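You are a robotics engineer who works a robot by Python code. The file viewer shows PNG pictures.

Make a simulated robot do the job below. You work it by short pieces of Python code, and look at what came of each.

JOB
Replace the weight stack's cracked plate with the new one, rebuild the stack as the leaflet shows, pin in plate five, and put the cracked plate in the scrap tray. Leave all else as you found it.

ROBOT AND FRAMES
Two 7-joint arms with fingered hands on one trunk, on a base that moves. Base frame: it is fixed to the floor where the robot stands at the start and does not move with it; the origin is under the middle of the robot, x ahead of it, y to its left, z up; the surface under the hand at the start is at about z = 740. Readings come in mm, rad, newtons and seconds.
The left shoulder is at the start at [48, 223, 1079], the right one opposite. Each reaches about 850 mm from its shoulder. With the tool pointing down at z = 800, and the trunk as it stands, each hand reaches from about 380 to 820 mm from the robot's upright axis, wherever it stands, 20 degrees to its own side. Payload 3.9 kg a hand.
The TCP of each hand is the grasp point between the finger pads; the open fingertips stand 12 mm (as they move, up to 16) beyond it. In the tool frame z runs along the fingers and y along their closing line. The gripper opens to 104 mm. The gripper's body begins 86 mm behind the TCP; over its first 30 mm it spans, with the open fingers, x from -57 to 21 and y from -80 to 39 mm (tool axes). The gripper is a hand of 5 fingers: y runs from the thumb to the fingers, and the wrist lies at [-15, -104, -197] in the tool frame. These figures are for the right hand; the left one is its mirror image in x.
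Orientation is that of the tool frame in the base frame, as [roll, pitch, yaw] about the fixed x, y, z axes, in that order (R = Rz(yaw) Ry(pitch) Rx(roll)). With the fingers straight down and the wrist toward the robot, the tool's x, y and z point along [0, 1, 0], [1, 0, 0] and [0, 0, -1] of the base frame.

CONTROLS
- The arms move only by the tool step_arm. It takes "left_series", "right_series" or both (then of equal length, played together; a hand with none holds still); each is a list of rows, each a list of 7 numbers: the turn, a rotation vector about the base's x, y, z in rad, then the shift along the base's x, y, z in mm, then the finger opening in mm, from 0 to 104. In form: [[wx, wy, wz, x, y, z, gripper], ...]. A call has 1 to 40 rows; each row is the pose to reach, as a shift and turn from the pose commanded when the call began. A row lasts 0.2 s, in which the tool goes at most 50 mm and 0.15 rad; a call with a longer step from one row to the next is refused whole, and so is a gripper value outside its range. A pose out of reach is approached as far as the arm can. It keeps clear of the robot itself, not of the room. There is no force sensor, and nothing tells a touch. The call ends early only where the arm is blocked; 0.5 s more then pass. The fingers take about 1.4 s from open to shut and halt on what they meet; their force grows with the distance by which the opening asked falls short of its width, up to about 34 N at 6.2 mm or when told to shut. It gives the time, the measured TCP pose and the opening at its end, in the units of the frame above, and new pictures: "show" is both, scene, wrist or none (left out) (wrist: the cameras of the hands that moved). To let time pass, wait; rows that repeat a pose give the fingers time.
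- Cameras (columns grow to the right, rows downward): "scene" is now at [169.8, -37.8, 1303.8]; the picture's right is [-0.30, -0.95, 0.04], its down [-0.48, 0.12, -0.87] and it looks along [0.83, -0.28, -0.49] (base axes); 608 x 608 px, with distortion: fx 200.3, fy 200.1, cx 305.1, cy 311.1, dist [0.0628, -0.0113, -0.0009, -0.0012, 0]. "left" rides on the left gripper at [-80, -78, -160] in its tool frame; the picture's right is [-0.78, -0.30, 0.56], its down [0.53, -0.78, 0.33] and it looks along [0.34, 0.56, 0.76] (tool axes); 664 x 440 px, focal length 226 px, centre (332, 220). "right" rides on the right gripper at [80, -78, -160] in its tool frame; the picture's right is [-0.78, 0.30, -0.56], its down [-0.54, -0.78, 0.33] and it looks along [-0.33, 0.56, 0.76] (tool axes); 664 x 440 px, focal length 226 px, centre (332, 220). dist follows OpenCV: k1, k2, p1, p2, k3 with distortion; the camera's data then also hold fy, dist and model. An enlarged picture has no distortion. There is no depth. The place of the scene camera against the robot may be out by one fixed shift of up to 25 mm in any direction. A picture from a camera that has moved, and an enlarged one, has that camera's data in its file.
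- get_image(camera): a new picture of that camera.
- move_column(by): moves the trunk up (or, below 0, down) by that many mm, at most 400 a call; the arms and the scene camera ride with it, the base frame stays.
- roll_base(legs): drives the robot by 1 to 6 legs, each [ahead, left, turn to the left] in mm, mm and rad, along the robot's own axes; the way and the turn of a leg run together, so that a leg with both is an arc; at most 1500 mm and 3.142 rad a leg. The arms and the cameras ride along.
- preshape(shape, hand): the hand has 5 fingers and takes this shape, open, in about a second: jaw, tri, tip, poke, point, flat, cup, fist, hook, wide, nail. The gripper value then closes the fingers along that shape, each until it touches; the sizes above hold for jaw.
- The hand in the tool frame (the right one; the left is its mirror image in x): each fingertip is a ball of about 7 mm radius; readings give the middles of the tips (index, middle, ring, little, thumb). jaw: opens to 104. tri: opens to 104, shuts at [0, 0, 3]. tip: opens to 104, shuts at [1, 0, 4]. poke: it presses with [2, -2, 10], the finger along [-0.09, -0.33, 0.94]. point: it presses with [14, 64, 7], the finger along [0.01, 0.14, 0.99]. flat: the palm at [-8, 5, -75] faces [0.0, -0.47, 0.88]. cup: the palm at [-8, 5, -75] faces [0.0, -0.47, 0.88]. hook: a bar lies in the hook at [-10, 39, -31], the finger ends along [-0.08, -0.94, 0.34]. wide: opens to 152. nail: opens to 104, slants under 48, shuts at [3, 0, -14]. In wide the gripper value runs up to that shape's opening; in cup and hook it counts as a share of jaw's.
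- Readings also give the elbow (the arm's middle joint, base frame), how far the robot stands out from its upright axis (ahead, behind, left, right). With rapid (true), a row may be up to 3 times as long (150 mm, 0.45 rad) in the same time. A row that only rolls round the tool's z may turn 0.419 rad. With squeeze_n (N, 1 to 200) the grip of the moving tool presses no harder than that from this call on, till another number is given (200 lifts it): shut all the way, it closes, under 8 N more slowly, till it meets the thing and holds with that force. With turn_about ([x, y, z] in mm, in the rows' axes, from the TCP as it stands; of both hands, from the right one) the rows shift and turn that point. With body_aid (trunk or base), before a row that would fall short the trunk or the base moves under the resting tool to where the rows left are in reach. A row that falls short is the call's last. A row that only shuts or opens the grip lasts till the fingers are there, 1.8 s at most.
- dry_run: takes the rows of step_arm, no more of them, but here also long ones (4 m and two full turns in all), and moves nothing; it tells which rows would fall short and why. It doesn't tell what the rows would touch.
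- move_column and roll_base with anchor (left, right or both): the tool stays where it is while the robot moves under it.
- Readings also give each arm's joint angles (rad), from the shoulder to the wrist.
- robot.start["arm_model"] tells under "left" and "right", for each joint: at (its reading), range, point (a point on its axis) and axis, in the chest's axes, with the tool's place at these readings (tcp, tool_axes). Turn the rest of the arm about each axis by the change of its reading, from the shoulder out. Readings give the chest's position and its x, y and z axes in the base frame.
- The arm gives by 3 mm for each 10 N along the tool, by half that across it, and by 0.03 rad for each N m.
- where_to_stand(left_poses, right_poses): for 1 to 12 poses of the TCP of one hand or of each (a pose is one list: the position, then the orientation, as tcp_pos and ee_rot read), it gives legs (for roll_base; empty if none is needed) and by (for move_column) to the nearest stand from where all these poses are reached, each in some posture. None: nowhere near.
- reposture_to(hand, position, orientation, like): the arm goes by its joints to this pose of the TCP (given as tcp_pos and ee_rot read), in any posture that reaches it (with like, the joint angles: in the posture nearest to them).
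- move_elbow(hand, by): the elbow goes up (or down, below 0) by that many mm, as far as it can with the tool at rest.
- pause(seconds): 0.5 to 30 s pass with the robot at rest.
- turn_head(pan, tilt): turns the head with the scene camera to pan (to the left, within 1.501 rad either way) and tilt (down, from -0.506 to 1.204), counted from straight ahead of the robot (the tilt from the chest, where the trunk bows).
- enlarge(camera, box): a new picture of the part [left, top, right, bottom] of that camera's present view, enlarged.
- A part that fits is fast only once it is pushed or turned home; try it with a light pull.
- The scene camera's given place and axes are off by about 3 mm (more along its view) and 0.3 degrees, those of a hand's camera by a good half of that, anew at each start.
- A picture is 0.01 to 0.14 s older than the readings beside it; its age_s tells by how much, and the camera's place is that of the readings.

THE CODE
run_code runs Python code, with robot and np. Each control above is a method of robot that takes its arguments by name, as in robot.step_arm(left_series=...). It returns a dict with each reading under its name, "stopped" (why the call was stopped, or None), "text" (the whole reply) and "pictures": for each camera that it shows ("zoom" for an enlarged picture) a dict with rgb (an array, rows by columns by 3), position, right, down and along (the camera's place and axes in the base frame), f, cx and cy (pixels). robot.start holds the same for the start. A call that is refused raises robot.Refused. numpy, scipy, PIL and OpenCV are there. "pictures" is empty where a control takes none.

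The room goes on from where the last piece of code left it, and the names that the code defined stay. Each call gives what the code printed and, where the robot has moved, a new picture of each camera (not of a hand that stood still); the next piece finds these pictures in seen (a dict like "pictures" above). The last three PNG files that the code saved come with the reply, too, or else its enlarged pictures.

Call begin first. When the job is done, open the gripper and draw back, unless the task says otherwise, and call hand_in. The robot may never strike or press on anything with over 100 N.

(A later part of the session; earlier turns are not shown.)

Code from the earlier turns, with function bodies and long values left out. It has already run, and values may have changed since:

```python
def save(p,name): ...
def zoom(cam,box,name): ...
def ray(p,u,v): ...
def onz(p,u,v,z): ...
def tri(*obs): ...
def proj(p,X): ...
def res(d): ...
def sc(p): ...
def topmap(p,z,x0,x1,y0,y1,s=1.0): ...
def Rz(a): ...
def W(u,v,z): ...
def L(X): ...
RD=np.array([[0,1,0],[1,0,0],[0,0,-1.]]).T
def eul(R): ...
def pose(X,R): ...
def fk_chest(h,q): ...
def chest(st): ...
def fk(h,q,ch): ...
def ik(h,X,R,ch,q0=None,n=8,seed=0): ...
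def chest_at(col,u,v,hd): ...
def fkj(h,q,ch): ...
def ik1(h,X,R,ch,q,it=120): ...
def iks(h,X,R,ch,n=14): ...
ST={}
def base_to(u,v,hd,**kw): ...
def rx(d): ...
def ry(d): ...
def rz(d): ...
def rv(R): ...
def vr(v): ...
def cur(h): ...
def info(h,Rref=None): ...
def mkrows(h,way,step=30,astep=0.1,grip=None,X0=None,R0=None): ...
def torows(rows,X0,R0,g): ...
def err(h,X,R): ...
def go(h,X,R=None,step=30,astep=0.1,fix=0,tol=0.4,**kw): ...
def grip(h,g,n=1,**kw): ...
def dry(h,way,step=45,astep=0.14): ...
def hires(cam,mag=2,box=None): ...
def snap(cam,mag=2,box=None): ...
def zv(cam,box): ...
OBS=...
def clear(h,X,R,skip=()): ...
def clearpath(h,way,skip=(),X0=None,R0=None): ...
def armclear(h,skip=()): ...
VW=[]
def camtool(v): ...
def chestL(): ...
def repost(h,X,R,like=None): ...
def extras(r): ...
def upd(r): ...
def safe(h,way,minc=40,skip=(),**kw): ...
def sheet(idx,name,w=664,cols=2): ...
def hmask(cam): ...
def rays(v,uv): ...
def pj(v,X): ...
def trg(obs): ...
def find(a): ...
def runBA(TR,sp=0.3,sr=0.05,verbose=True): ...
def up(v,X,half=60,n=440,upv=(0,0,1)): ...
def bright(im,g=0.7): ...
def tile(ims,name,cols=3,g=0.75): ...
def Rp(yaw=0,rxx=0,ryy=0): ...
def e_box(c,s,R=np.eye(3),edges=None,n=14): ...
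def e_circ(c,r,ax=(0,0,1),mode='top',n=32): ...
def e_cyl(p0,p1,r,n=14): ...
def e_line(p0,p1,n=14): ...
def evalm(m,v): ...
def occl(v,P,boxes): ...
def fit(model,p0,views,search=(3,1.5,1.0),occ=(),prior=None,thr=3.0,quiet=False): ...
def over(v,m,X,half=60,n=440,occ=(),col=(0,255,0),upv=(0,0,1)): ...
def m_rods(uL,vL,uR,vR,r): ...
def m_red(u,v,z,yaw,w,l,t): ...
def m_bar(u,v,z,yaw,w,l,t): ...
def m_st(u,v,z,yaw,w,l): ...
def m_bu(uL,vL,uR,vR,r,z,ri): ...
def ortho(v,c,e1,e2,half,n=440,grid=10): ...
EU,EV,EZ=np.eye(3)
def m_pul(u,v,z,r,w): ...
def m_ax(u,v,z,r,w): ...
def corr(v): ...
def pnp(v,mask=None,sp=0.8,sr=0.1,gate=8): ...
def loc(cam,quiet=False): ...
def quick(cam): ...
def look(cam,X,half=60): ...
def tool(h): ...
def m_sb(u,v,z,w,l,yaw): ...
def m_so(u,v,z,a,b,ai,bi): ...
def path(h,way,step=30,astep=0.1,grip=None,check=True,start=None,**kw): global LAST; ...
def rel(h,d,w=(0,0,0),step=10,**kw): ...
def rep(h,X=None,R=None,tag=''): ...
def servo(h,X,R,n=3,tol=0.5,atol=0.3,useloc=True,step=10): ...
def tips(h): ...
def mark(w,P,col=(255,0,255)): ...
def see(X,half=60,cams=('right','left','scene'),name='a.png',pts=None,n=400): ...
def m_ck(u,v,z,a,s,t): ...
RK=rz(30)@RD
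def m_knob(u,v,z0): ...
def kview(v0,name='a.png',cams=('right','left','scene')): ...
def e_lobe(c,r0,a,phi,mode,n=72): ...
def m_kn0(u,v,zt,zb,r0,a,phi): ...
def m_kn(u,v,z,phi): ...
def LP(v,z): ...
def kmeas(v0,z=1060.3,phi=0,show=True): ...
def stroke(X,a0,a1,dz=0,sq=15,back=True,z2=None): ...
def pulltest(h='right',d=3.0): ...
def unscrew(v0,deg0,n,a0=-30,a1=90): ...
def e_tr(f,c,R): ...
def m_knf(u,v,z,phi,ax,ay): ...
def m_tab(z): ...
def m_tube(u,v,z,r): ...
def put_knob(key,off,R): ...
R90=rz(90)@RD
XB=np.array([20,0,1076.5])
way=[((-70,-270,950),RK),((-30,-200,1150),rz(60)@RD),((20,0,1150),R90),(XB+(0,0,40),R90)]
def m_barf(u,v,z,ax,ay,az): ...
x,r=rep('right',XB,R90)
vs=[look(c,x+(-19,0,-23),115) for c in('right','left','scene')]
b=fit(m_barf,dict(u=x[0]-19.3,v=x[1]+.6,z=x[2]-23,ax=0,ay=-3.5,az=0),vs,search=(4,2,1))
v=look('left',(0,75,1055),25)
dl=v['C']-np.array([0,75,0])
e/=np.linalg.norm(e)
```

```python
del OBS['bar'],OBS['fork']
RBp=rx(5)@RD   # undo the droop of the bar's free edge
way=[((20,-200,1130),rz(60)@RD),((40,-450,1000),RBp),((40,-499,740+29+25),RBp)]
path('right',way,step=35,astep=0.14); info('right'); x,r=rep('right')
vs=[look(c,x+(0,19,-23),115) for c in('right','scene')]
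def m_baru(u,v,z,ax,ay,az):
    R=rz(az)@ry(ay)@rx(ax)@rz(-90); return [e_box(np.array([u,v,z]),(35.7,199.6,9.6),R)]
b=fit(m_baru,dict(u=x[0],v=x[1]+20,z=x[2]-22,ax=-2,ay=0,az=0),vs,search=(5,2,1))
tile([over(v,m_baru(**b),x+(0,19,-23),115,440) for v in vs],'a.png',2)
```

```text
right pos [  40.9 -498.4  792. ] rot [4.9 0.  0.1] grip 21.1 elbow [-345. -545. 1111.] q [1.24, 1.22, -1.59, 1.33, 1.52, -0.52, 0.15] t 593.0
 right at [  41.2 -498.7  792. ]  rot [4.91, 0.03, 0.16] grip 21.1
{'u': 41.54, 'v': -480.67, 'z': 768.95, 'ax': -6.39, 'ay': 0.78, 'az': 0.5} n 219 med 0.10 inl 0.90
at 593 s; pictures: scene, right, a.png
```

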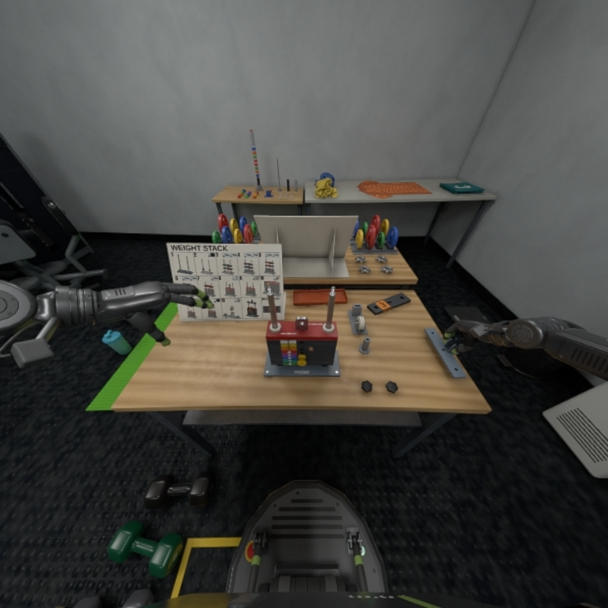

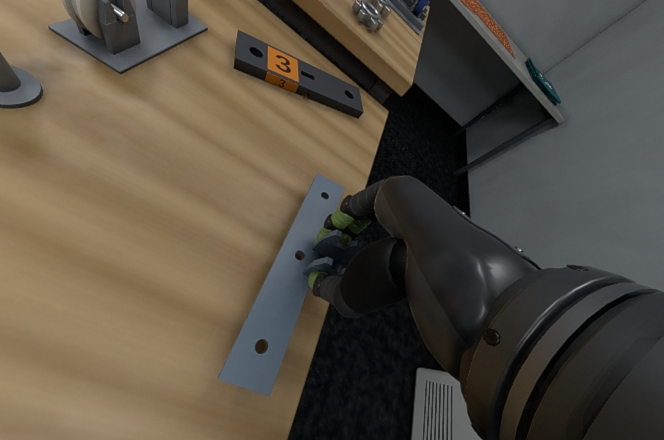

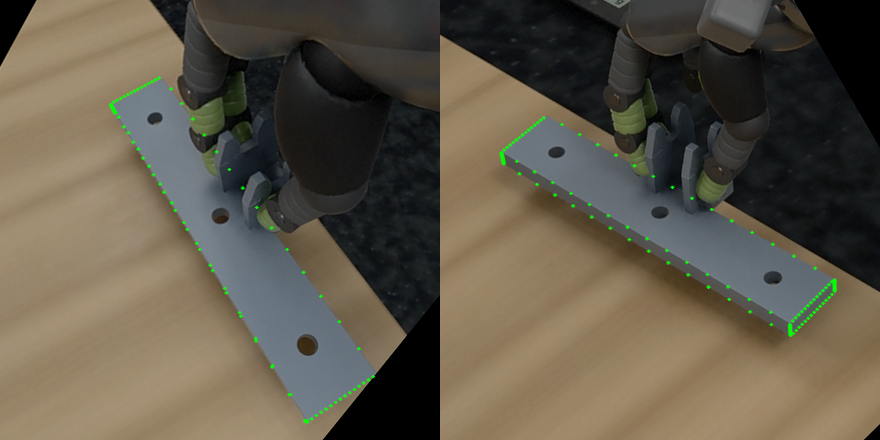

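```python
rel('right',(0,-1,-21),w=(7,0,0),step=8); rep('right')
rel('right',(0,0,-5),step=2.5); rep('right')
grip('right',56); rel('right',(0,0,50),step=12)
vs=[look(c,(41,-480,750),115) for c in('right','scene')]
bP=fit(m_baru,dict(u=41,v=-480,z=745,ax=0,ay=0,az=0),vs,search=(5,2,1),prior=dict(ax=.01,ay=.01))
tile([over(v,m_baru(**bP),(41,-480,750),115,400) for v in vs],'a.png',2)
```

```text
right at [  40.4 -500.4  773. ]  rot [12.13, -0.09, -0.09] grip 21.2
 right at [  41.5 -500.2  768.2]  rot [12.08, -0.22, -0.02] grip 21.2
{'u': 41.05, 'v': -480.47, 'z': 745.53, 'ax': -0.0, 'ay': 0.0, 'az': 0.4} n 213 med 0.15 inl 0.89
at 599 s; pictures: scene, right, a.png
```

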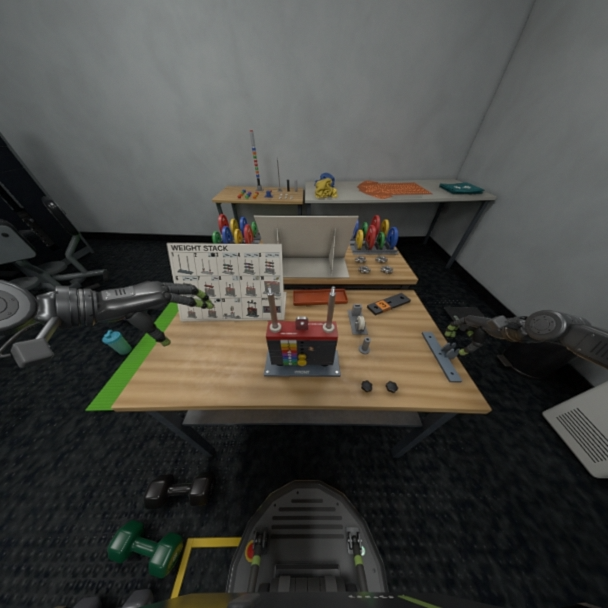

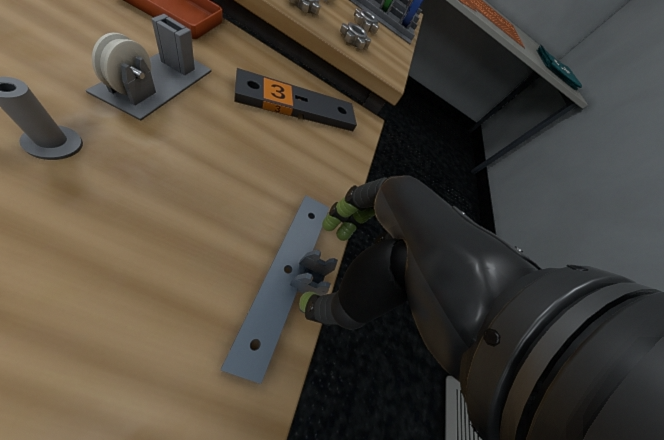

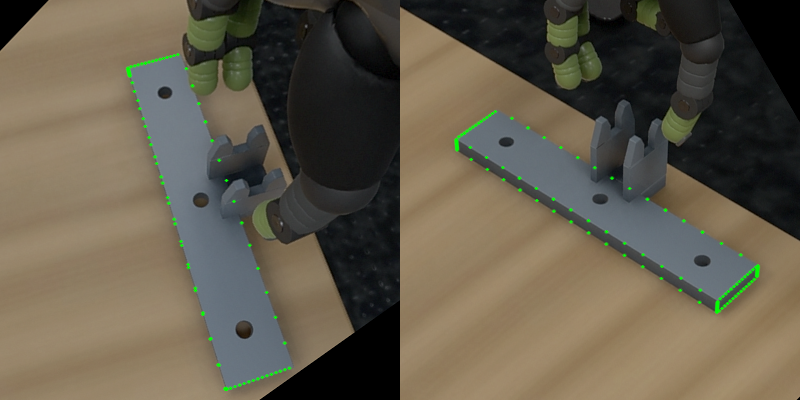

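```python
OBS['barP']=((-60,142),(-523,-462),(740,795))
safe('right',[((0,-400,900),RD),((-10,-230,880),rz(70)@RD)],minc=30)
v=loc('right'); vp=look('right',(-42,0,830),35)
loc('left',True); vq=look('left',(-42,0,830),35)
def side(v,c,half=25):
    d=v['C']-np.array(c); e=np.cross(EU,d); e/=np.linalg.norm(e); e*=np.sign(e[2]); return ortho(v,c,EU,e,half,440,5)
tile([side(vp,(-42,0,829.5)),up(vp,(-42,0,830),35),up(vq,(-42,0,830),35)],'a.png')
RP4=np.array([[0,0,1],[0,-1,0],[1,0,0.]]).T
RP6=np.array([[0,-1,0],[0,0,-1],[1,0,0.]]).T
for nm,R in (('4',RP4),('4+30',rx(30)@RP4),('4-30',rx(-30)@RP4),('6',RP6)):
    for X in ((-45,0,829.5),(-125,0,829.5)):
        print(nm,X,clear('left',X,R,skip=('pin','stack')),[(np.round(q,2).tolist(),round(m,2),P[3].round().tolist()) for q,m,P in iks('left',np.array(X,float),R,chestL())[:2]])
info('left')
```

```text
too close (10, 'barP', 8)
loc right n 5 e 0.13 sd [0.7 0.4 0.6] tcp [  39.6 -500.1  817.1] vs reading [-1.3  0.6  0.6]
4 (-45, 0, 829.5) (34, 'rodR', 12) [([0.75, 0.65, -1.65, 1.91, -1.17, -0.81, 0.39], 0.6, [-298.0, 385.0, 944.0]), ([-0.06, 0.26, -0.57, 1.91, 0.5, -0.1, -1.92], 0.6, [-492.0, 275.0, 835.0])]
4 (-125, 0, 829.5) (74, 'table', 0) [([-0.37, 0.18, -0.48, 2.07, -1.91, 0.15, 0.3], 0.44, [-588.0, 250.0, 851.0]), ([0.59, 0.69, -1.68, 2.07, -1.25, -0.92, 0.27], 0.44, [-338.0, 396.0, 925.0])]
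4+30 (-45, 0, 829.5) (30, 'base', 0) [([0.33, 0.52, -1.05, 2.03, -0.39, -0.68, -1.07], 0.48, [-383.0, 350.0, 875.0]), ([0.86, 0.62, -1.67, 2.03, -0.55, -0.92, -0.45], 0.48, [-273.0, 377.0, 960.0])]
4+30 (-125, 0, 829.5) (46, 'table', 0) [([0.18, 0.58, -1.14, 2.2, -0.62, -0.78, -0.98], 0.31, [-429.0, 366.0, 872.0]), ([-0.26, 0.25, -0.65, 2.2, -0.18, -0.55, -1.81], 0.31, [-555.0, 271.0, 844.0])]
4-30 (-45, 0, 829.5) (34, 'eye', 12) [([0.33, 0.53, -1.19, 1.72, -1.91, -0.73, 1.21], 0.79, [-385.0, 352.0, 875.0]), ([0.57, 0.58, -1.52, 1.72, 1.46, 0.95, -2.0], 0.79, [-330.0, 364.0, 906.0])]
4-30 (-125, 0, 829.5) (51, 'table', 16) [([0.2, 0.59, -1.26, 1.87, -1.93, -0.83, 1.08], 0.64, [-426.0, 370.0, 875.0]), ([0.39, 0.62, -1.51, 1.87, 1.37, 1.0, -2.13], 0.64, [-379.0, 378.0, 892.0])]
6 (-45, 0, 829.5) (6, 'base', 0) [([0.77, 0.32, -1.48, 1.96, -0.18, -1.62, -1.67], 0.39, [-263.0, 287.0, 915.0]), ([0.02, -0.09, -0.7, 1.96, 2.5, 1.23, 0.63], 0.31, [-467.0, 158.0, 829.0])]
6 (-125, 0, 829.5) (22, 'table', 0) [([0.26, 0.24, -1.22, 2.12, -0.58, -1.61, -2.02], 0.39, [-398.0, 263.0, 840.0]), ([-0.18, -0.03, -0.83, 2.12, 2.34, 1.25, 0.69], 0.37, [-534.0, 177.0, 833.0])]
left pos [ -70.4  252.7 1019.3] rot [-11.2 -23.6 -49.3] grip 103.4 elbow [-444.  527. 1150.] q [1.22, 1.55, -1.17, 2.07, 2.16, -0.6, -0.69] t 599.2
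at 599 s; pictures: a.png
```

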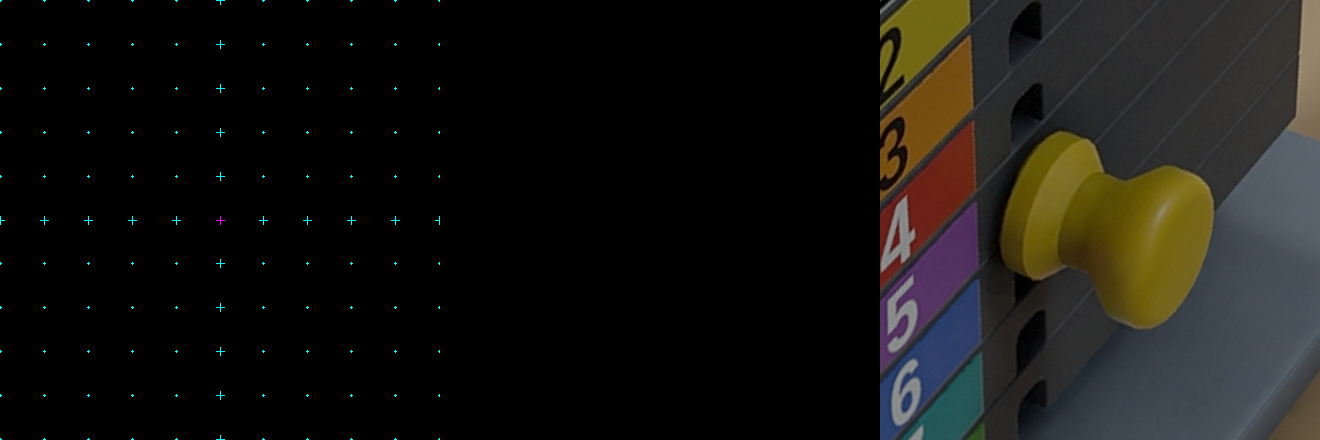

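```python
path('right',[((40,-499,880),RD)])
safe('right',[((0,-400,920),RD),((-50,-250,860),rz(65)@ry(-25)@RD)],minc=30); info('right')
v=loc('right'); vp=look('right',(-42,0,830),35)
def m_pin(v,z,u1,r1,u2,r2,u3,r3): return [e_cyl((u1-1,v,z),(u1+1,v,z),r1,4),e_cyl((u2-1,v,z),(u2+1,v,z),r2,4),e_cyl((u3-1,v,z),(u3+1,v,z),r3,4)]
pp=fit(m_pin,dict(v=0,z=829.5,u1=-31,r1=11,u2=-40,r2=7,u3=-52,r3=12),[vp,vq,VW[3],VW[18],VW[12],VW[9]],search=(2,1),prior=dict(u1=.001,u2=.001,u3=.001))
tile([side(vp,(-42,0,829.5)),over(vp,m_pin(**pp),(-42,0,830),25),side(VW[12],(-42,0,829.5))],'a.png')
```

```text
right pos [ -50.3 -249.8  858.6] rot [ 14.2 -22.3  64. ] grip 56.5 elbow [-367. -548. 1094.] q [0.98, 1.26, -1.32, 1.78, 2.46, -0.57, -1.39] t 604.7
loc right n 24 e 0.57 sd [0.4 0.3 0.3] tcp [ -51.6 -250.1  859.6] vs reading [-1.3 -0.3  1. ]
{'v': 0.19, 'z': 829.35, 'u1': -31.0, 'r1': 11.8, 'u2': -40.0, 'r2': 7.82, 'u3': -52.0, 'r3': 12.84} n 136 med 0.20 inl 0.84
at 605 s; pictures: scene, right, a.png
```

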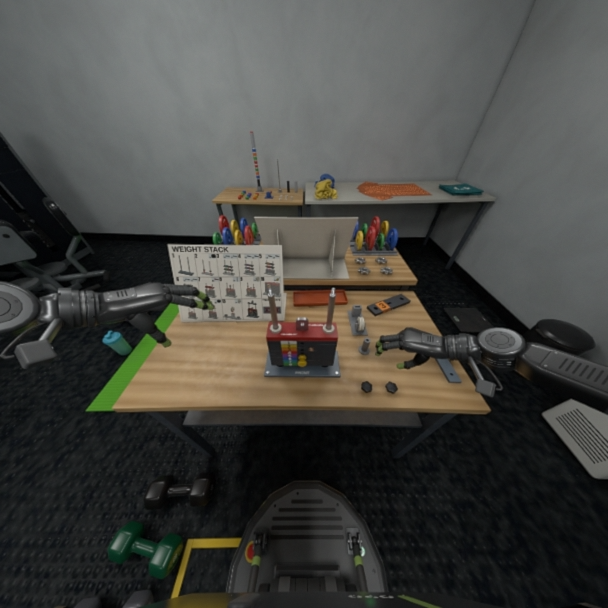

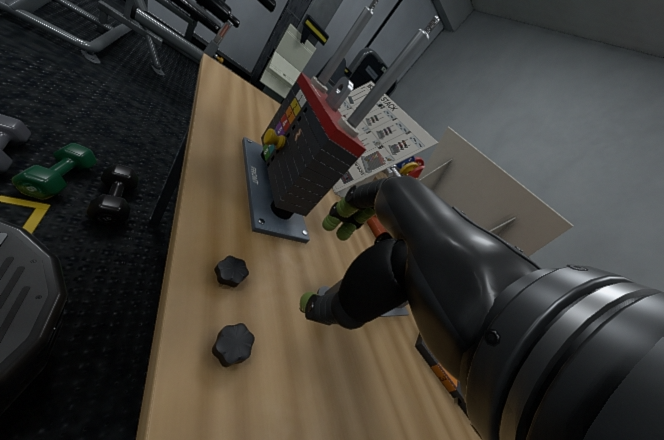

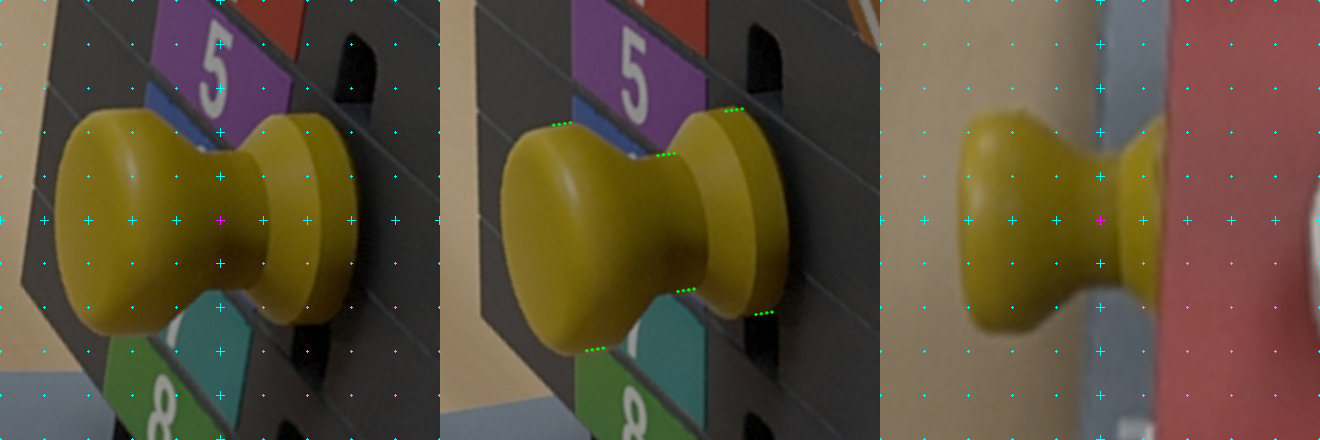

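```python
upd(robot.preshape(shape='tri',hand='left')); grip('left',50)
RPin=rx(20)@RP4
wayL=[((-90,270,980),rz(-70)@ry(-35)@RD),((-100,220,900),ry(25)@RPin),((-110,100,850),RPin),((-95,0,829.4),RPin)]
print(clearpath('left',wayL,skip=('pin',)))
dry('left',wayL)
for X,R in wayL: print([(np.round(q,2).tolist(),round(m,2),P[3].round().tolist()) for q,m,P in iks('left',np.array(X,float),R,chestL())[:3]])
```

```text
(51, 'base', 0)
every row is in reach
left fingertips at the last pose, as now bent (base frame): [[443.0, -186.0, 809.0], [441.0, -192.0, 826.0], [398.0, -141.0, 854.0], [391.0, -141.0, 866.0], [464.0, -132.0, 840.0]]
[([0.17, 1.09, 0.05, 1.79, -0.92, 1.18, 2.02], 0.72, [-437.0, 495.0, 1011.0]), ([0.6, 1.46, -0.71, 1.79, -0.42, 0.92, 1.64], 0.72, [-436.0, 529.0, 1124.0]), ([1.4, 1.5, -1.58, 1.79, -0.3, 0.89, 1.54], 0.72, [-432.0, 530.0, 1148.0])]
[([-0.16, 0.5, 0.23, 2.38, -2.06, 1.22, 1.15], 0.14, [-514.0, 364.0, 875.0]), ([0.59, 1.5, -1.07, 2.38, -2.59, 0.3, 2.25], 0.14, [-445.0, 530.0, 1127.0]), ([1.1, 1.5, -1.6, 2.38, 0.44, -0.29, -0.78], 0.14, [-439.0, 530.0, 1137.0])]
[([0.07, 0.91, -0.93, 2.25, -0.77, -0.47, -0.5], 0.26, [-458.0, 452.0, 944.0]), ([0.69, 1.01, -1.65, 2.25, -0.98, -0.78, -0.07], 0.26, [-362.0, 472.0, 1004.0]), ([-0.43, 0.1, -0.1, 2.25, -2.22, 0.63, 0.4], 0.26, [-605.0, 233.0, 860.0])]
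[([0.17, 0.56, -1.06, 2.09, -0.68, -0.58, -0.76], 0.42, [-429.0, 364.0, 875.0]), ([0.71, 0.65, -1.67, 2.09, -0.82, -0.92, -0.24], 0.42, [-309.0, 389.0, 942.0]), ([-0.2, 0.23, -0.58, 2.09, 0.03, -0.39, -1.84], 0.42, [-538.0, 267.0, 843.0])]
at 608 s; pictures: scene, left
```

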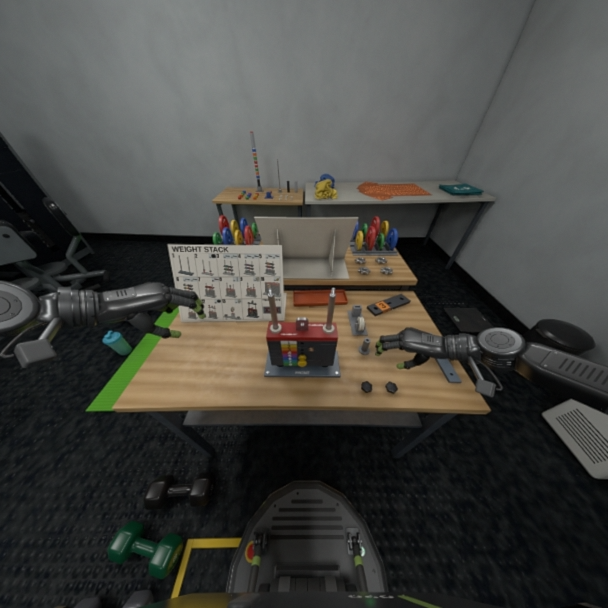

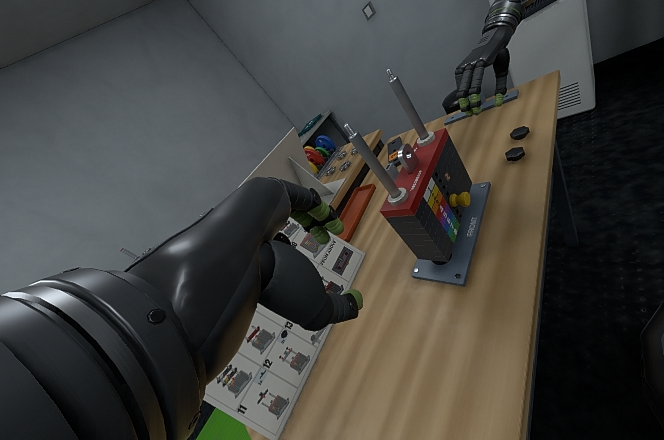

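```python
for X,R in wayL:
    ok=path('left',[(X,R)],step=25); info('left',R); print(armclear('left'))
    if not ok: break
x,r=servo('left',(-95,0,829.4),RPin,n=2)
loc('right',True)
vs=see((-60,0,830),60,cams=('left','right','scene'),pts=tips('left')[[0,1,4]])
```

```text
left pos [-90.  269.8 979.6] rot [ 0.  -0.1  0.1] grip 49.3 elbow [-434.  524. 1141.] q [1.07, 1.5, -1.23, 1.8, 2.81, -0.9, -1.58] t 609.3
(286, 'table')
left pos [-100.9  220.3  900.4] rot [-0.1 -0.4  0.1] grip 49.3 elbow [-443.  529. 1136.] q [0.81, 1.52, -1.31, 2.38, 0.46, -0.28, -0.81] t 613.0
(258, 'table')
left pos [-109.3  100.9  850.3] rot [0.  0.  0.4] grip 49.3 elbow [-418.  464.  969.] q [0.3, 0.99, -1.2, 2.27, -0.9, -0.6, -0.28] t 614.6
(180, 'table')
left pos [-93.   1. 829.] rot [ 0.1 -0.1 -0.2] grip 49.3 elbow [-378.  386.  898.] q [0.38, 0.65, -1.29, 2.11, -0.78, -0.71, -0.51] t 616.7
(153, 'table')
servo2 left at [-94.5  -0.3 829. ] err [ 0.5 -0.3 -0.4] rot [-0.02, 0.14, 0.16] grip 49.3
at 618 s; pictures: scene, left, a.png
```

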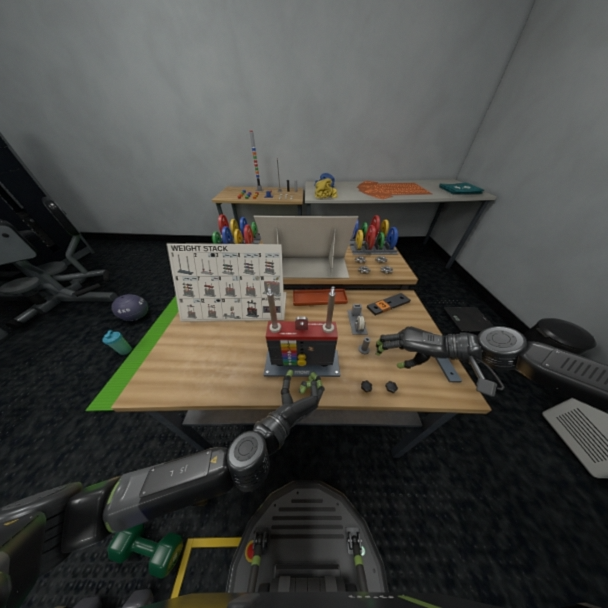

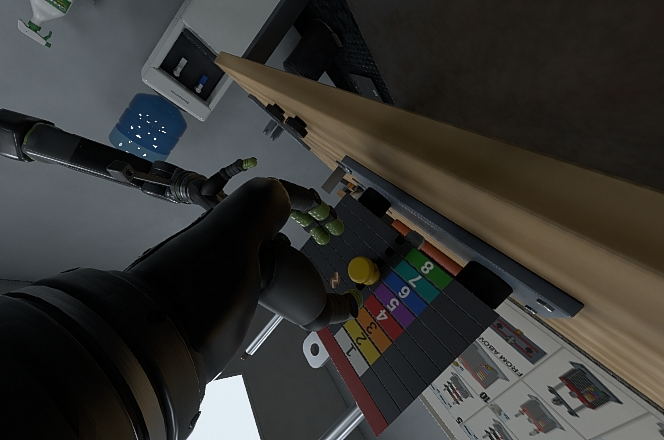

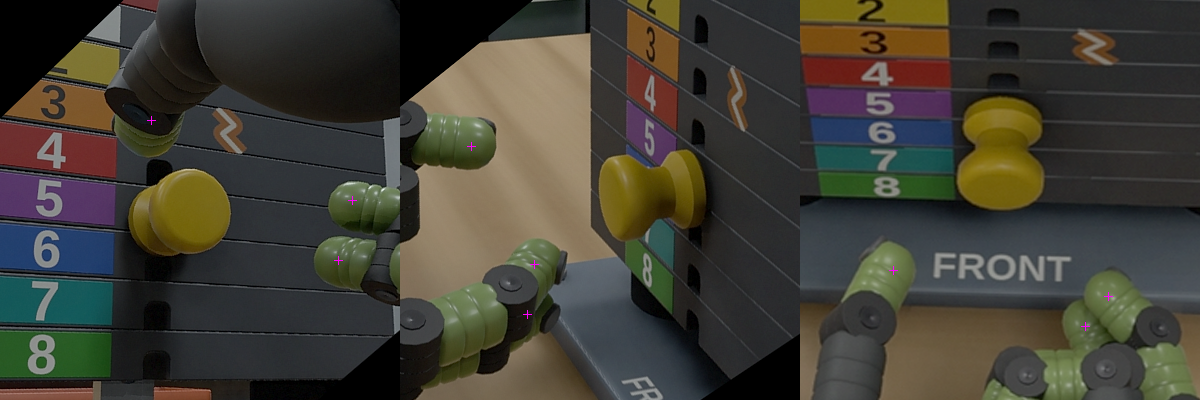

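```python
def m_pinc(u,v,z): return [e_circ((u,v,z),11.8,(-1,0,0),'near'),e_circ((u-4,v,z),11.8,(-1,0,0),'near'),e_cyl((u-9,v,z),(u-12,v,z),7.8,5),e_cyl((u-21,v,z),(u-23,v,z),12.8,4)]
pin0=fit(m_pinc,dict(u=-30,v=0,z=829.4),vs[:2]+[vp,vq],search=(1.5,1,0.7))
XP=np.array([-47.5,0,829.35])-1.2*RPin[:,1]
path('left',[(XP,RPin)],step=8); servo('left',XP,RPin,n=2)
print(grip('left',0,squeeze_n=14)); loc('left',True); Xpin,Rpin=rep('left',XP,RPin); print(tips('left')[[0,1,4]])
rel('left',(-6,0,0),step=2); loc('left',True); rep('left',XP,RPin); loc('right',True)
vs=see((-45,0,830),40,cams=('left','right','scene'))
```

```text
{'u': -31.06, 'v': 0.31, 'z': 829.34} n 168 med 0.17 inl 0.82
servo2 left at [-48.    2.4 830. ] err [-0.5  1.3  0.3] rot [0.03, -0.09, -0.29] grip 49.3
15.6
 left at [-46.9   0.9 829.8] err [ 0.6 -0.2  0.1] rot [0.03, -0.11, -0.36] grip 15.6
[[-42.7  -7.8 817.7]
 [-43.4 -16.6 834.9]
 [-45.   14.2 834.3]]
 left at [-52.9   0.7 829.2] err [-5.4 -0.4 -0.5] rot [0.09, -0.17, -0.36] grip 15.0
at 625 s; pictures: scene, left, a.png
```

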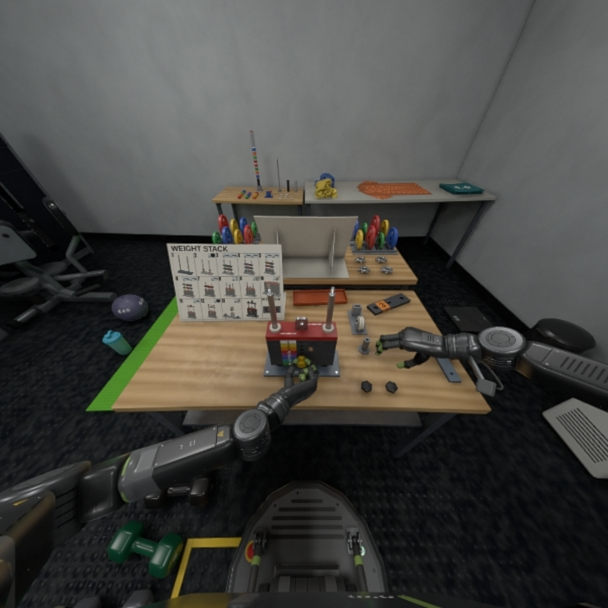

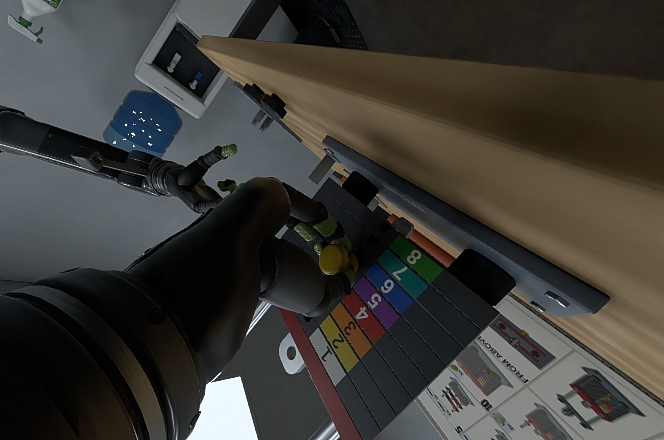

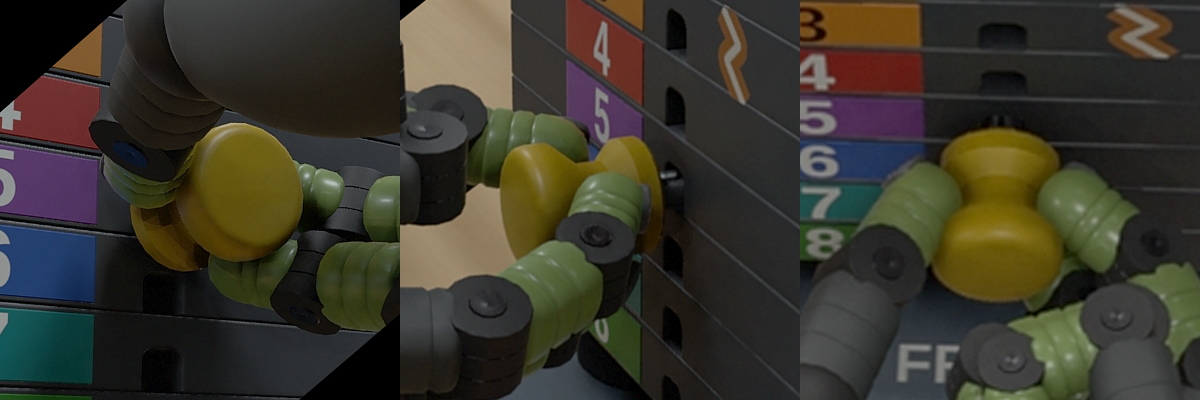

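```python
rel('left',(-30,0,0),step=6); rep('left',XP,RPin)
rel('left',(-40,0,0),step=8); loc('left',True); x,r=rep('left',XP,RPin); loc('right',True)
vs=see((-75,0,830),55,cams=('left','right','scene'),n=440)
```

```text
left at [-81.9   1.1 829. ] err [-34.4  -0.1  -0.8] rot [0.09, -0.06, -0.4] grip 14.8
 left at [-123.7    1.9  829.1] err [-76.2   0.7  -0.6] rot [0.1, -0.19, -0.23] grip 13.3
at 627 s; pictures: scene, left, a.png
```

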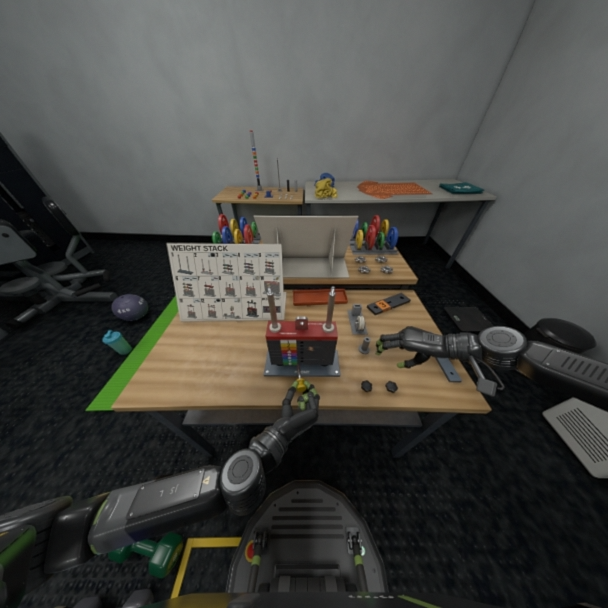

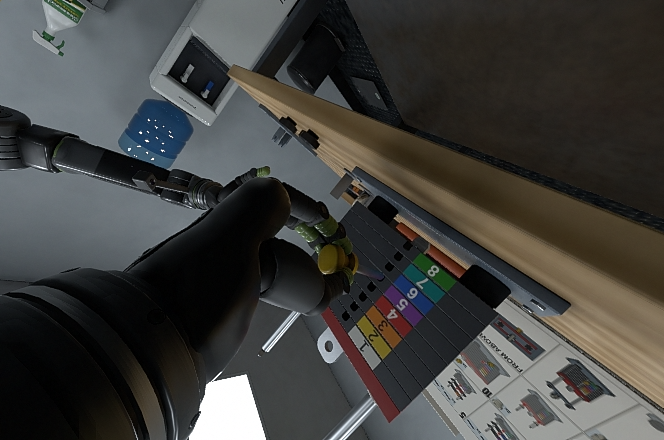

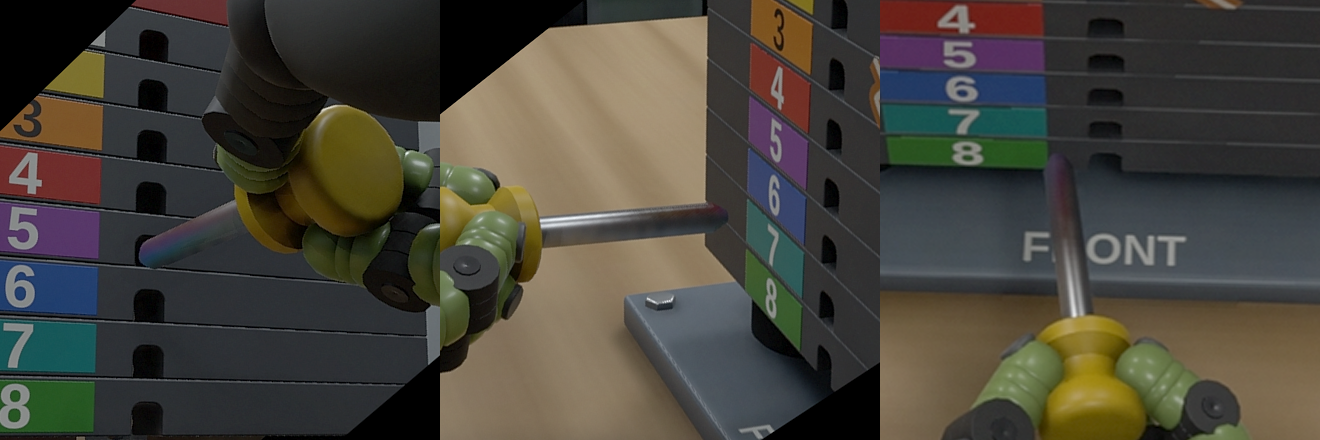

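```python
del OBS['pin']
def m_shaft(u,v,z,ay,az,r,Ln):
    R=rz(az)@ry(ay); c=np.array([u,v,z]); a=R[:,0]
    return [e_cyl(c+a*6,c+a*44,r,12),e_circ(c,11.8,a,'near'),e_circ(c-4*a,11.8,a,'near'),e_cyl(c-21*a,c-23*a,12.8,4)]
ps_=fit(m_shaft,dict(u=-107.5,v=3.5,z=829.5,ay=0,az=7,r=3.5,Ln=50),vs,search=(3,1.5,1))
for X,R in [((-135,100,860),RPin)]+wayL[1::-1]+[((-75,255,1020),rz(-50)@ry(-22)@RD)]:
    ok=path('left',[(X,R)],step=25); info('left',R)
    if not ok: break
```

```text
{'u': -108.76, 'v': 2.67, 'z': 828.81, 'ay': 2.37, 'az': 6.97, 'r': 2.71, 'Ln': 50.0} n 164 med 0.24 inl 0.80
left pos [-133.5   98.8  859.6] rot [ 0.   0.1 -0.2] grip 13.2 elbow [-432.  474.  976.] q [0.24, 1.03, -1.2, 2.34, -0.93, -0.63, -0.29] t 629.0
left pos [-99.1 221.  899.8] rot [ 0.  -0.3  0.4] grip 12.9 elbow [-445.  526. 1136.] q [0.79, 1.52, -1.27, 2.38, 0.5, -0.28, -0.83] t 631.4
left pos [-89.7 270.5 979.1] rot [-0.2 -0.1 -0. ] grip 11.3 elbow [-433.  527. 1135.] q [0.98, 1.5, -1.12, 1.79, 2.8, -0.91, -1.56] t 634.8
left pos [ -74.3  255.3 1022.1] rot [-0.3  0.2 -0. ] grip 11.2 elbow [-443.  527. 1151.] q [1.12, 1.54, -1.03, 2.07, 2.08, -0.68, -0.58] t 636.3
at 636 s; pictures: scene, left
```

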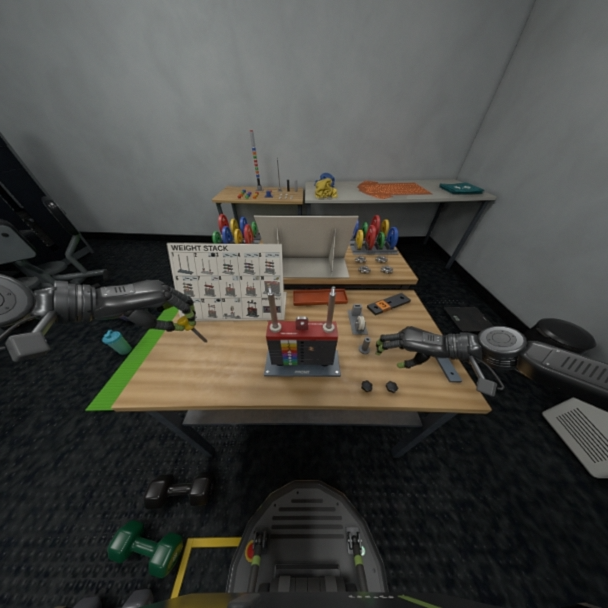

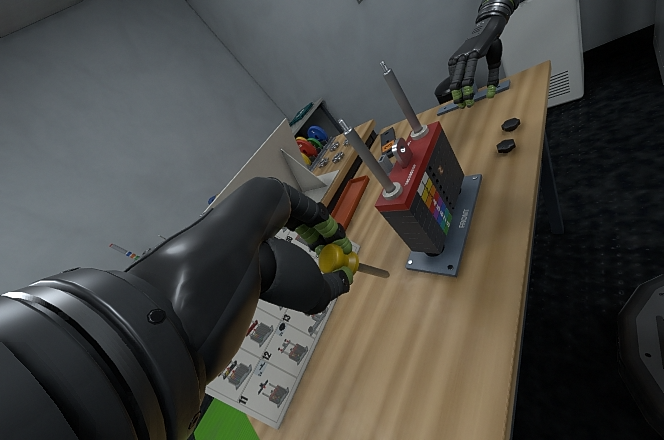

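```python
def pinpic():
    x,r=tool('left'); return up(look('left',x+r[:,2]*20,50),x+r[:,2]*20,50,330,upv=-r[:,2])
ims=[pinpic()]; print(ST['left_grip_width'],np.array(ST['left_fingertips'])[[0,1,4]].tolist())
for i in range(3):
    upd(robot.pause(seconds=5)); print(ST['left_grip_width'],np.array(ST['left_fingertips'])[[0,1,4]].tolist()); ims.append(pinpic())
tile(ims,'a.png',4)
```

```text
11.2 [[-9.4, 10.2, 3.4], [8.4, 9.1, 3.0], [0.6, -12.5, 2.7]]
11.1 [[-8.1, 9.6, 3.7], [8.4, 9.1, 3.0], [0.3, -12.7, 2.1]]
11.3 [[-8.0, 9.8, 3.0], [7.7, 10.4, 3.7], [0.3, -12.7, 2.1]]
12.6 [[-9.6, 9.6, 2.3], [8.3, 10.3, 2.3], [0.3, -12.7, 2.1]]
at 651 s; pictures: scene, a.png
```

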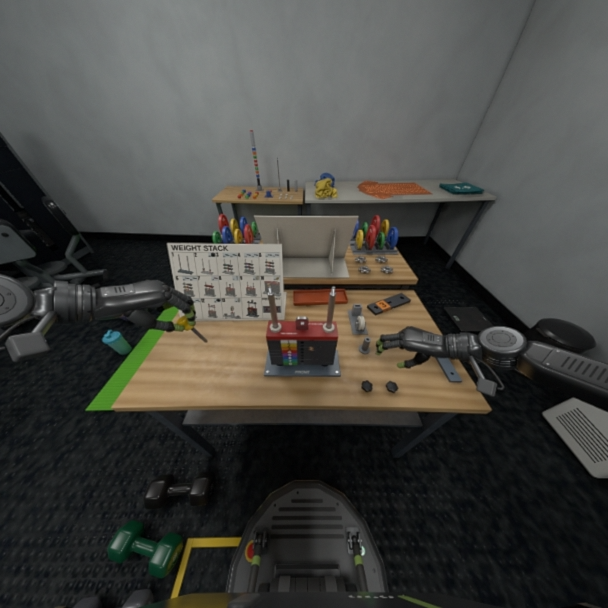

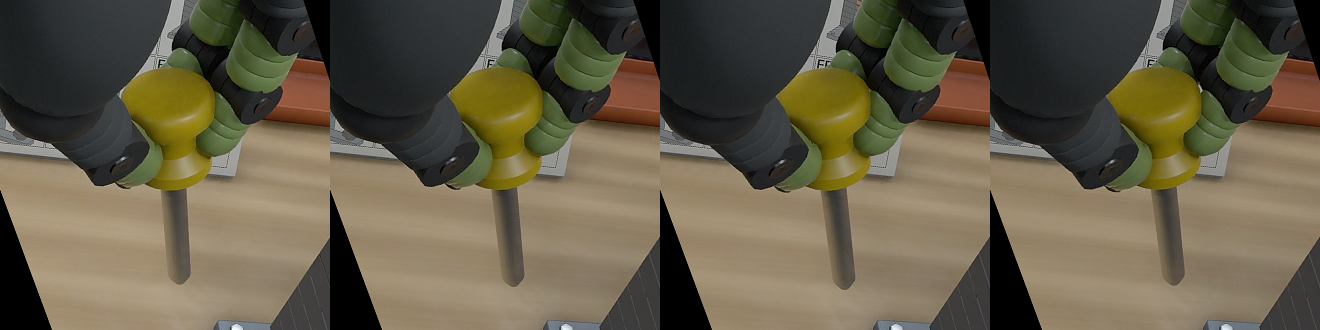

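```python
def handmodel(shape,w):
    a=w/2
    def chain(*pts):
        o=[]
        for p,q in zip(pts[:-1],pts[1:]): o+=[np.array(p)+(np.array(q)-np.array(p))*t for t in (0,.5)]
        return o+[np.array(pts[-1])]
    def finger(x,xb,dz=0): return chain((x,a+7,3.5+dz,7.5),(x+(xb-x)*.1,a+12,-10+dz,8),(x+(xb-x)*.3,max(a+15,36),-33+dz,9),(x+(xb-x)*.7,36+a*.2,-60,10),(xb,25,-84,13))
    S=chain((0,-a-7,3.5,8),(0,-a-14,-14,10),(2,-max(a+15,32),-45,13),(3,-40-a*.1,-70,18),(2,-42,-95,20))
    S+=finger({'tip':0,'nail':0,'tri':9,'jaw':6}[shape],10)
    S+=chain((-8,-4,-47,7),(-9,5,-33,8),(-11,32,-35,9),(-10,25,-85,12)) if shape in('tip','nail') else finger(-10,-10)
    if shape=='jaw': S+=finger(-27,-28,-4)+finger(-43,-46,-16)
    else: S+=chain((-25,-7,-55,7),(-27,3,-41,8),(-30,30,-42,9),(-28,25,-85,12))+chain((-36,-8,-62,7),(-40,2,-48,8),(-48,22,-53,9),(-46,18,-85,12))
    S+=[(x,y,z,20) for x in(2,-18,-38) for y,z in((12,-92),(-15,-105),(-45,-120))]+[(-15,-60,-140,40),(-15,-80,-165,40),(-15,-104,-197,50),(80,-78,-160,30),(50,-90,-175,12)]
    return np.array(S,float)
def sdf(P,skip=()):
    out={}
    for k,b in OBS.items():
        if k in skip: continue
        if k.startswith('rod'):
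            out[k]=np.hypot(np.maximum(np.hypot(P[:,0],P[:,1]-(75 if k=='rodL' else -75))-8,0),np.maximum(P[:,2]-1067,0))
        else:
            b=np.array(b,float); out[k]=np.linalg.norm(np.maximum(np.maximum(b[:,0]-P,P-b[:,1]),0),axis=1)
    return out
HM={'right':handmodel('tip',50),'left':handmodel('tri',20)}
def clear(h,X,R,skip=(),body=False):
    H=HM[h]
    if body: H=H[H[:,2]<-20]
    P=H[:,:3].copy()
    if h=='left': P[:,0]*=-1
    d=sdf(np.array(X)+P@R.T,skip); k=min(d,key=lambda k:(d[k]-H[:,3]).min()); i=(d[k]-H[:,3]).argmin()
    return round(float(d[k][i]-H[i,3])),k,tuple(H[i,:3].round().astype(int).tolist())
def foreclear(E,Wr):
    d=sdf(E+(Wr-E)*np.linspace(0,1,20)[:,None]); k=min(d,key=lambda k:d[k].min()); return round(d[k].min()-50),k
HM['right']=handmodel('tip',48)
for v0,yaws in ((-75,(-20,0,20,40)),(75,(-90,-75,-60,80,95,110))):
  for yaw in yaws:
    for a in (35,):
        R=rz(yaw)@rx(a)@RD; X=np.array([0,v0,928.5])-3.5*R[:,2]
        print(v0,yaw,a,clear('right',X,R,body=True),[(np.round(q,1).tolist(),round(m,2),P[3].round().tolist(),foreclear(P[3],P[5])) for q,m,P in iks('right',X,R,chestL())[:2]])
```

```text
-75 -20 35 (13, 'rodR', (-9, 5, -33)) [([0.6, 0.3, -0.5, 2.1, 0.3, -1.6, 1.3], 0.4, [-298.0, -333.0, 891.0], (108, 'rodR')), ([1.2, 0.7, -1.3, 2.1, -2.6, 1.3, -1.2], 0.24, [-235.0, -445.0, 1047.0], (108, 'rodR'))]
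-75 0 35 (13, 'rodR', (-9, 5, -33)) [([0.5, 0.3, -0.3, 2.0, 0.6, -1.5, 0.8], 0.51, [-301.0, -318.0, 885.0], (108, 'rodR')), ([0.9, 0.7, -0.9, 2.0, -2.3, 1.1, -1.8], 0.51, [-264.0, -446.0, 1000.0], (108, 'rodR'))]
-75 20 35 (13, 'rodR', (-9, 5, -33)) [([1.6, 0.8, -1.8, 1.8, 1.5, -0.5, 0.9], 0.7, [-231.0, -469.0, 1145.0], (108, 'rodR')), ([1.0, 0.7, -0.9, 1.8, -1.9, 1.0, -2.4], 0.59, [-254.0, -448.0, 1017.0], (108, 'rodR'))]
-75 40 35 (13, 'rodR', (-9, 5, -33)) [([1.4, 0.7, -1.4, 1.6, 1.9, -0.8, 0.1], 0.93, [-219.0, -447.0, 1097.0], (108, 'rodR')), ([0.9, 0.5, -0.7, 1.6, 1.5, -1.3, 0.2], 0.74, [-236.0, -398.0, 985.0], (108, 'rodR'))]
75 -90 35 (12, 'eye', (2, 38, -22)) [([1.8, -0.4, -2.0, 1.2, -1.8, 1.8, 0.1], 0.01, [-175.0, -99.0, 1193.0], (93, 'rodL')), ([1.8, -0.4, -2.0, 1.2, 1.3, -1.9, -3.0], 0.0, [-174.0, -102.0, 1188.0], (92, 'rodL'))]
75 -75 35 (6, 'eye', (3, 39, -33)) [([1.8, -0.3, -2.0, 1.4, -1.9, 1.7, 0.1], 0.12, [-164.0, -133.0, 1210.0], (101, 'rodL'))]
75 -60 35 (3, 'eye', (5, 40, -46)) [([1.8, -0.2, -2.0, 1.6, -2.1, 1.6, -0.0], 0.24, [-154.0, -170.0, 1218.0], (107, 'rodL')), ([0.7, -0.3, -0.9, 1.6, -0.6, -1.9, 1.9], 0.06, [-285.0, -118.0, 915.0], (108, 'rodL'))]
75 80 35 (5, 'eye', (1, -38, -30)) [([1.6, -0.0, -1.8, 0.6, -0.5, 1.3, 2.4], 0.38, [-142.0, -214.0, 1135.0], (-4, 'rodR')), ([1.4, -0.0, -1.1, 0.6, 1.9, -1.5, -0.6], 0.36, [-151.0, -208.0, 1081.0], (-18, 'rodR'))]
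75 95 35 (13, 'rodL', (-9, 5, -33)) []
75 110 35 (13, 'rodL', (-9, 5, -33)) []
at 651 s; pictures: none, as the robot has not moved
```

```python
def m_eye(u,v,t,w,zh,rh,zt): return [e_box((u,v,936),(t,w,28),edges=lambda a,b,c:c==0),e_circ((u-t/2,v,zh),rh,(-1,0,0),'hole',20),e_line((u-t/2,v-3,zt),(u-t/2,v+3,zt),5),e_line((u+t/2,v-3,zt),(u+t/2,v+3,zt),5)]
pe=fit(m_eye,dict(u=0,v=0,t=13,w=35,zh=949,rh=7.5,zt=965),[VW[i] for i in(0,3,9,10,11,17,18,19,20)],search=(2.5,1.2,0.8))
HM['right']=handmodel('tri',45)
XS=np.array([0,0,936.5])
way=[((-60,-250,1000),rz(30)@RD),((-40,-200,1110),RD),((0,0,1110),RD),(XS+(0,0,55),RD)]
print(clearpath('right',way),clear('right',XS,RD,skip=('stack',)))
path('right',way,grip=45,step=28); info('right'); print(armclear('right'))
servo('right',XS+(0,0,55),RD,n=1)
path('right',[(XS,RD)],step=10); servo('right',XS,RD,n=2); info('right'); print(armclear('right'))
loc('left',True); vs=see((0,-10,960),80,pts=tips('right')[[0,1,4]])
```

```text
{'u': 0.08, 'v': -0.02, 't': 8.08, 'w': 35.73, 'zh': 949.01, 'rh': 6.59, 'zt': 964.99} n 627 med 0.14 inl 0.91
(15, 'rodR', (-38, 12, -92)) (7, 'eye', (-27, 3, -41))
right pos [ -0.2   1.8 991.9] rot [ 0.1  0.4 -0. ] grip 45.6 elbow [-149. -312. 1203.] q [1.77, 0.28, -1.64, 1.77, 1.06, -1.48, 1.54] t 657.8
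(106, 'rodR')
servo1 right at [  0.2  -0.1 991.8] err [ 0.2 -0.1  0.3] rot [-0.02, 0.28, -0.03] grip 45.6
servo2 right at [ -0.3   0.2 935.7] err [-0.3  0.2 -0.8] rot [0.32, -0.11, -0.06] grip 45.6
right pos [ -0.2   1.5 936.6] rot [ 0.4 -0.1 -0.1] grip 45.6 elbow [-144. -315. 1174.] q [1.68, 0.28, -1.71, 1.78, 0.95, -1.42, 1.6] t 660.9
(70, 'rodR')
at 661 s; pictures: scene, right, a.png
```

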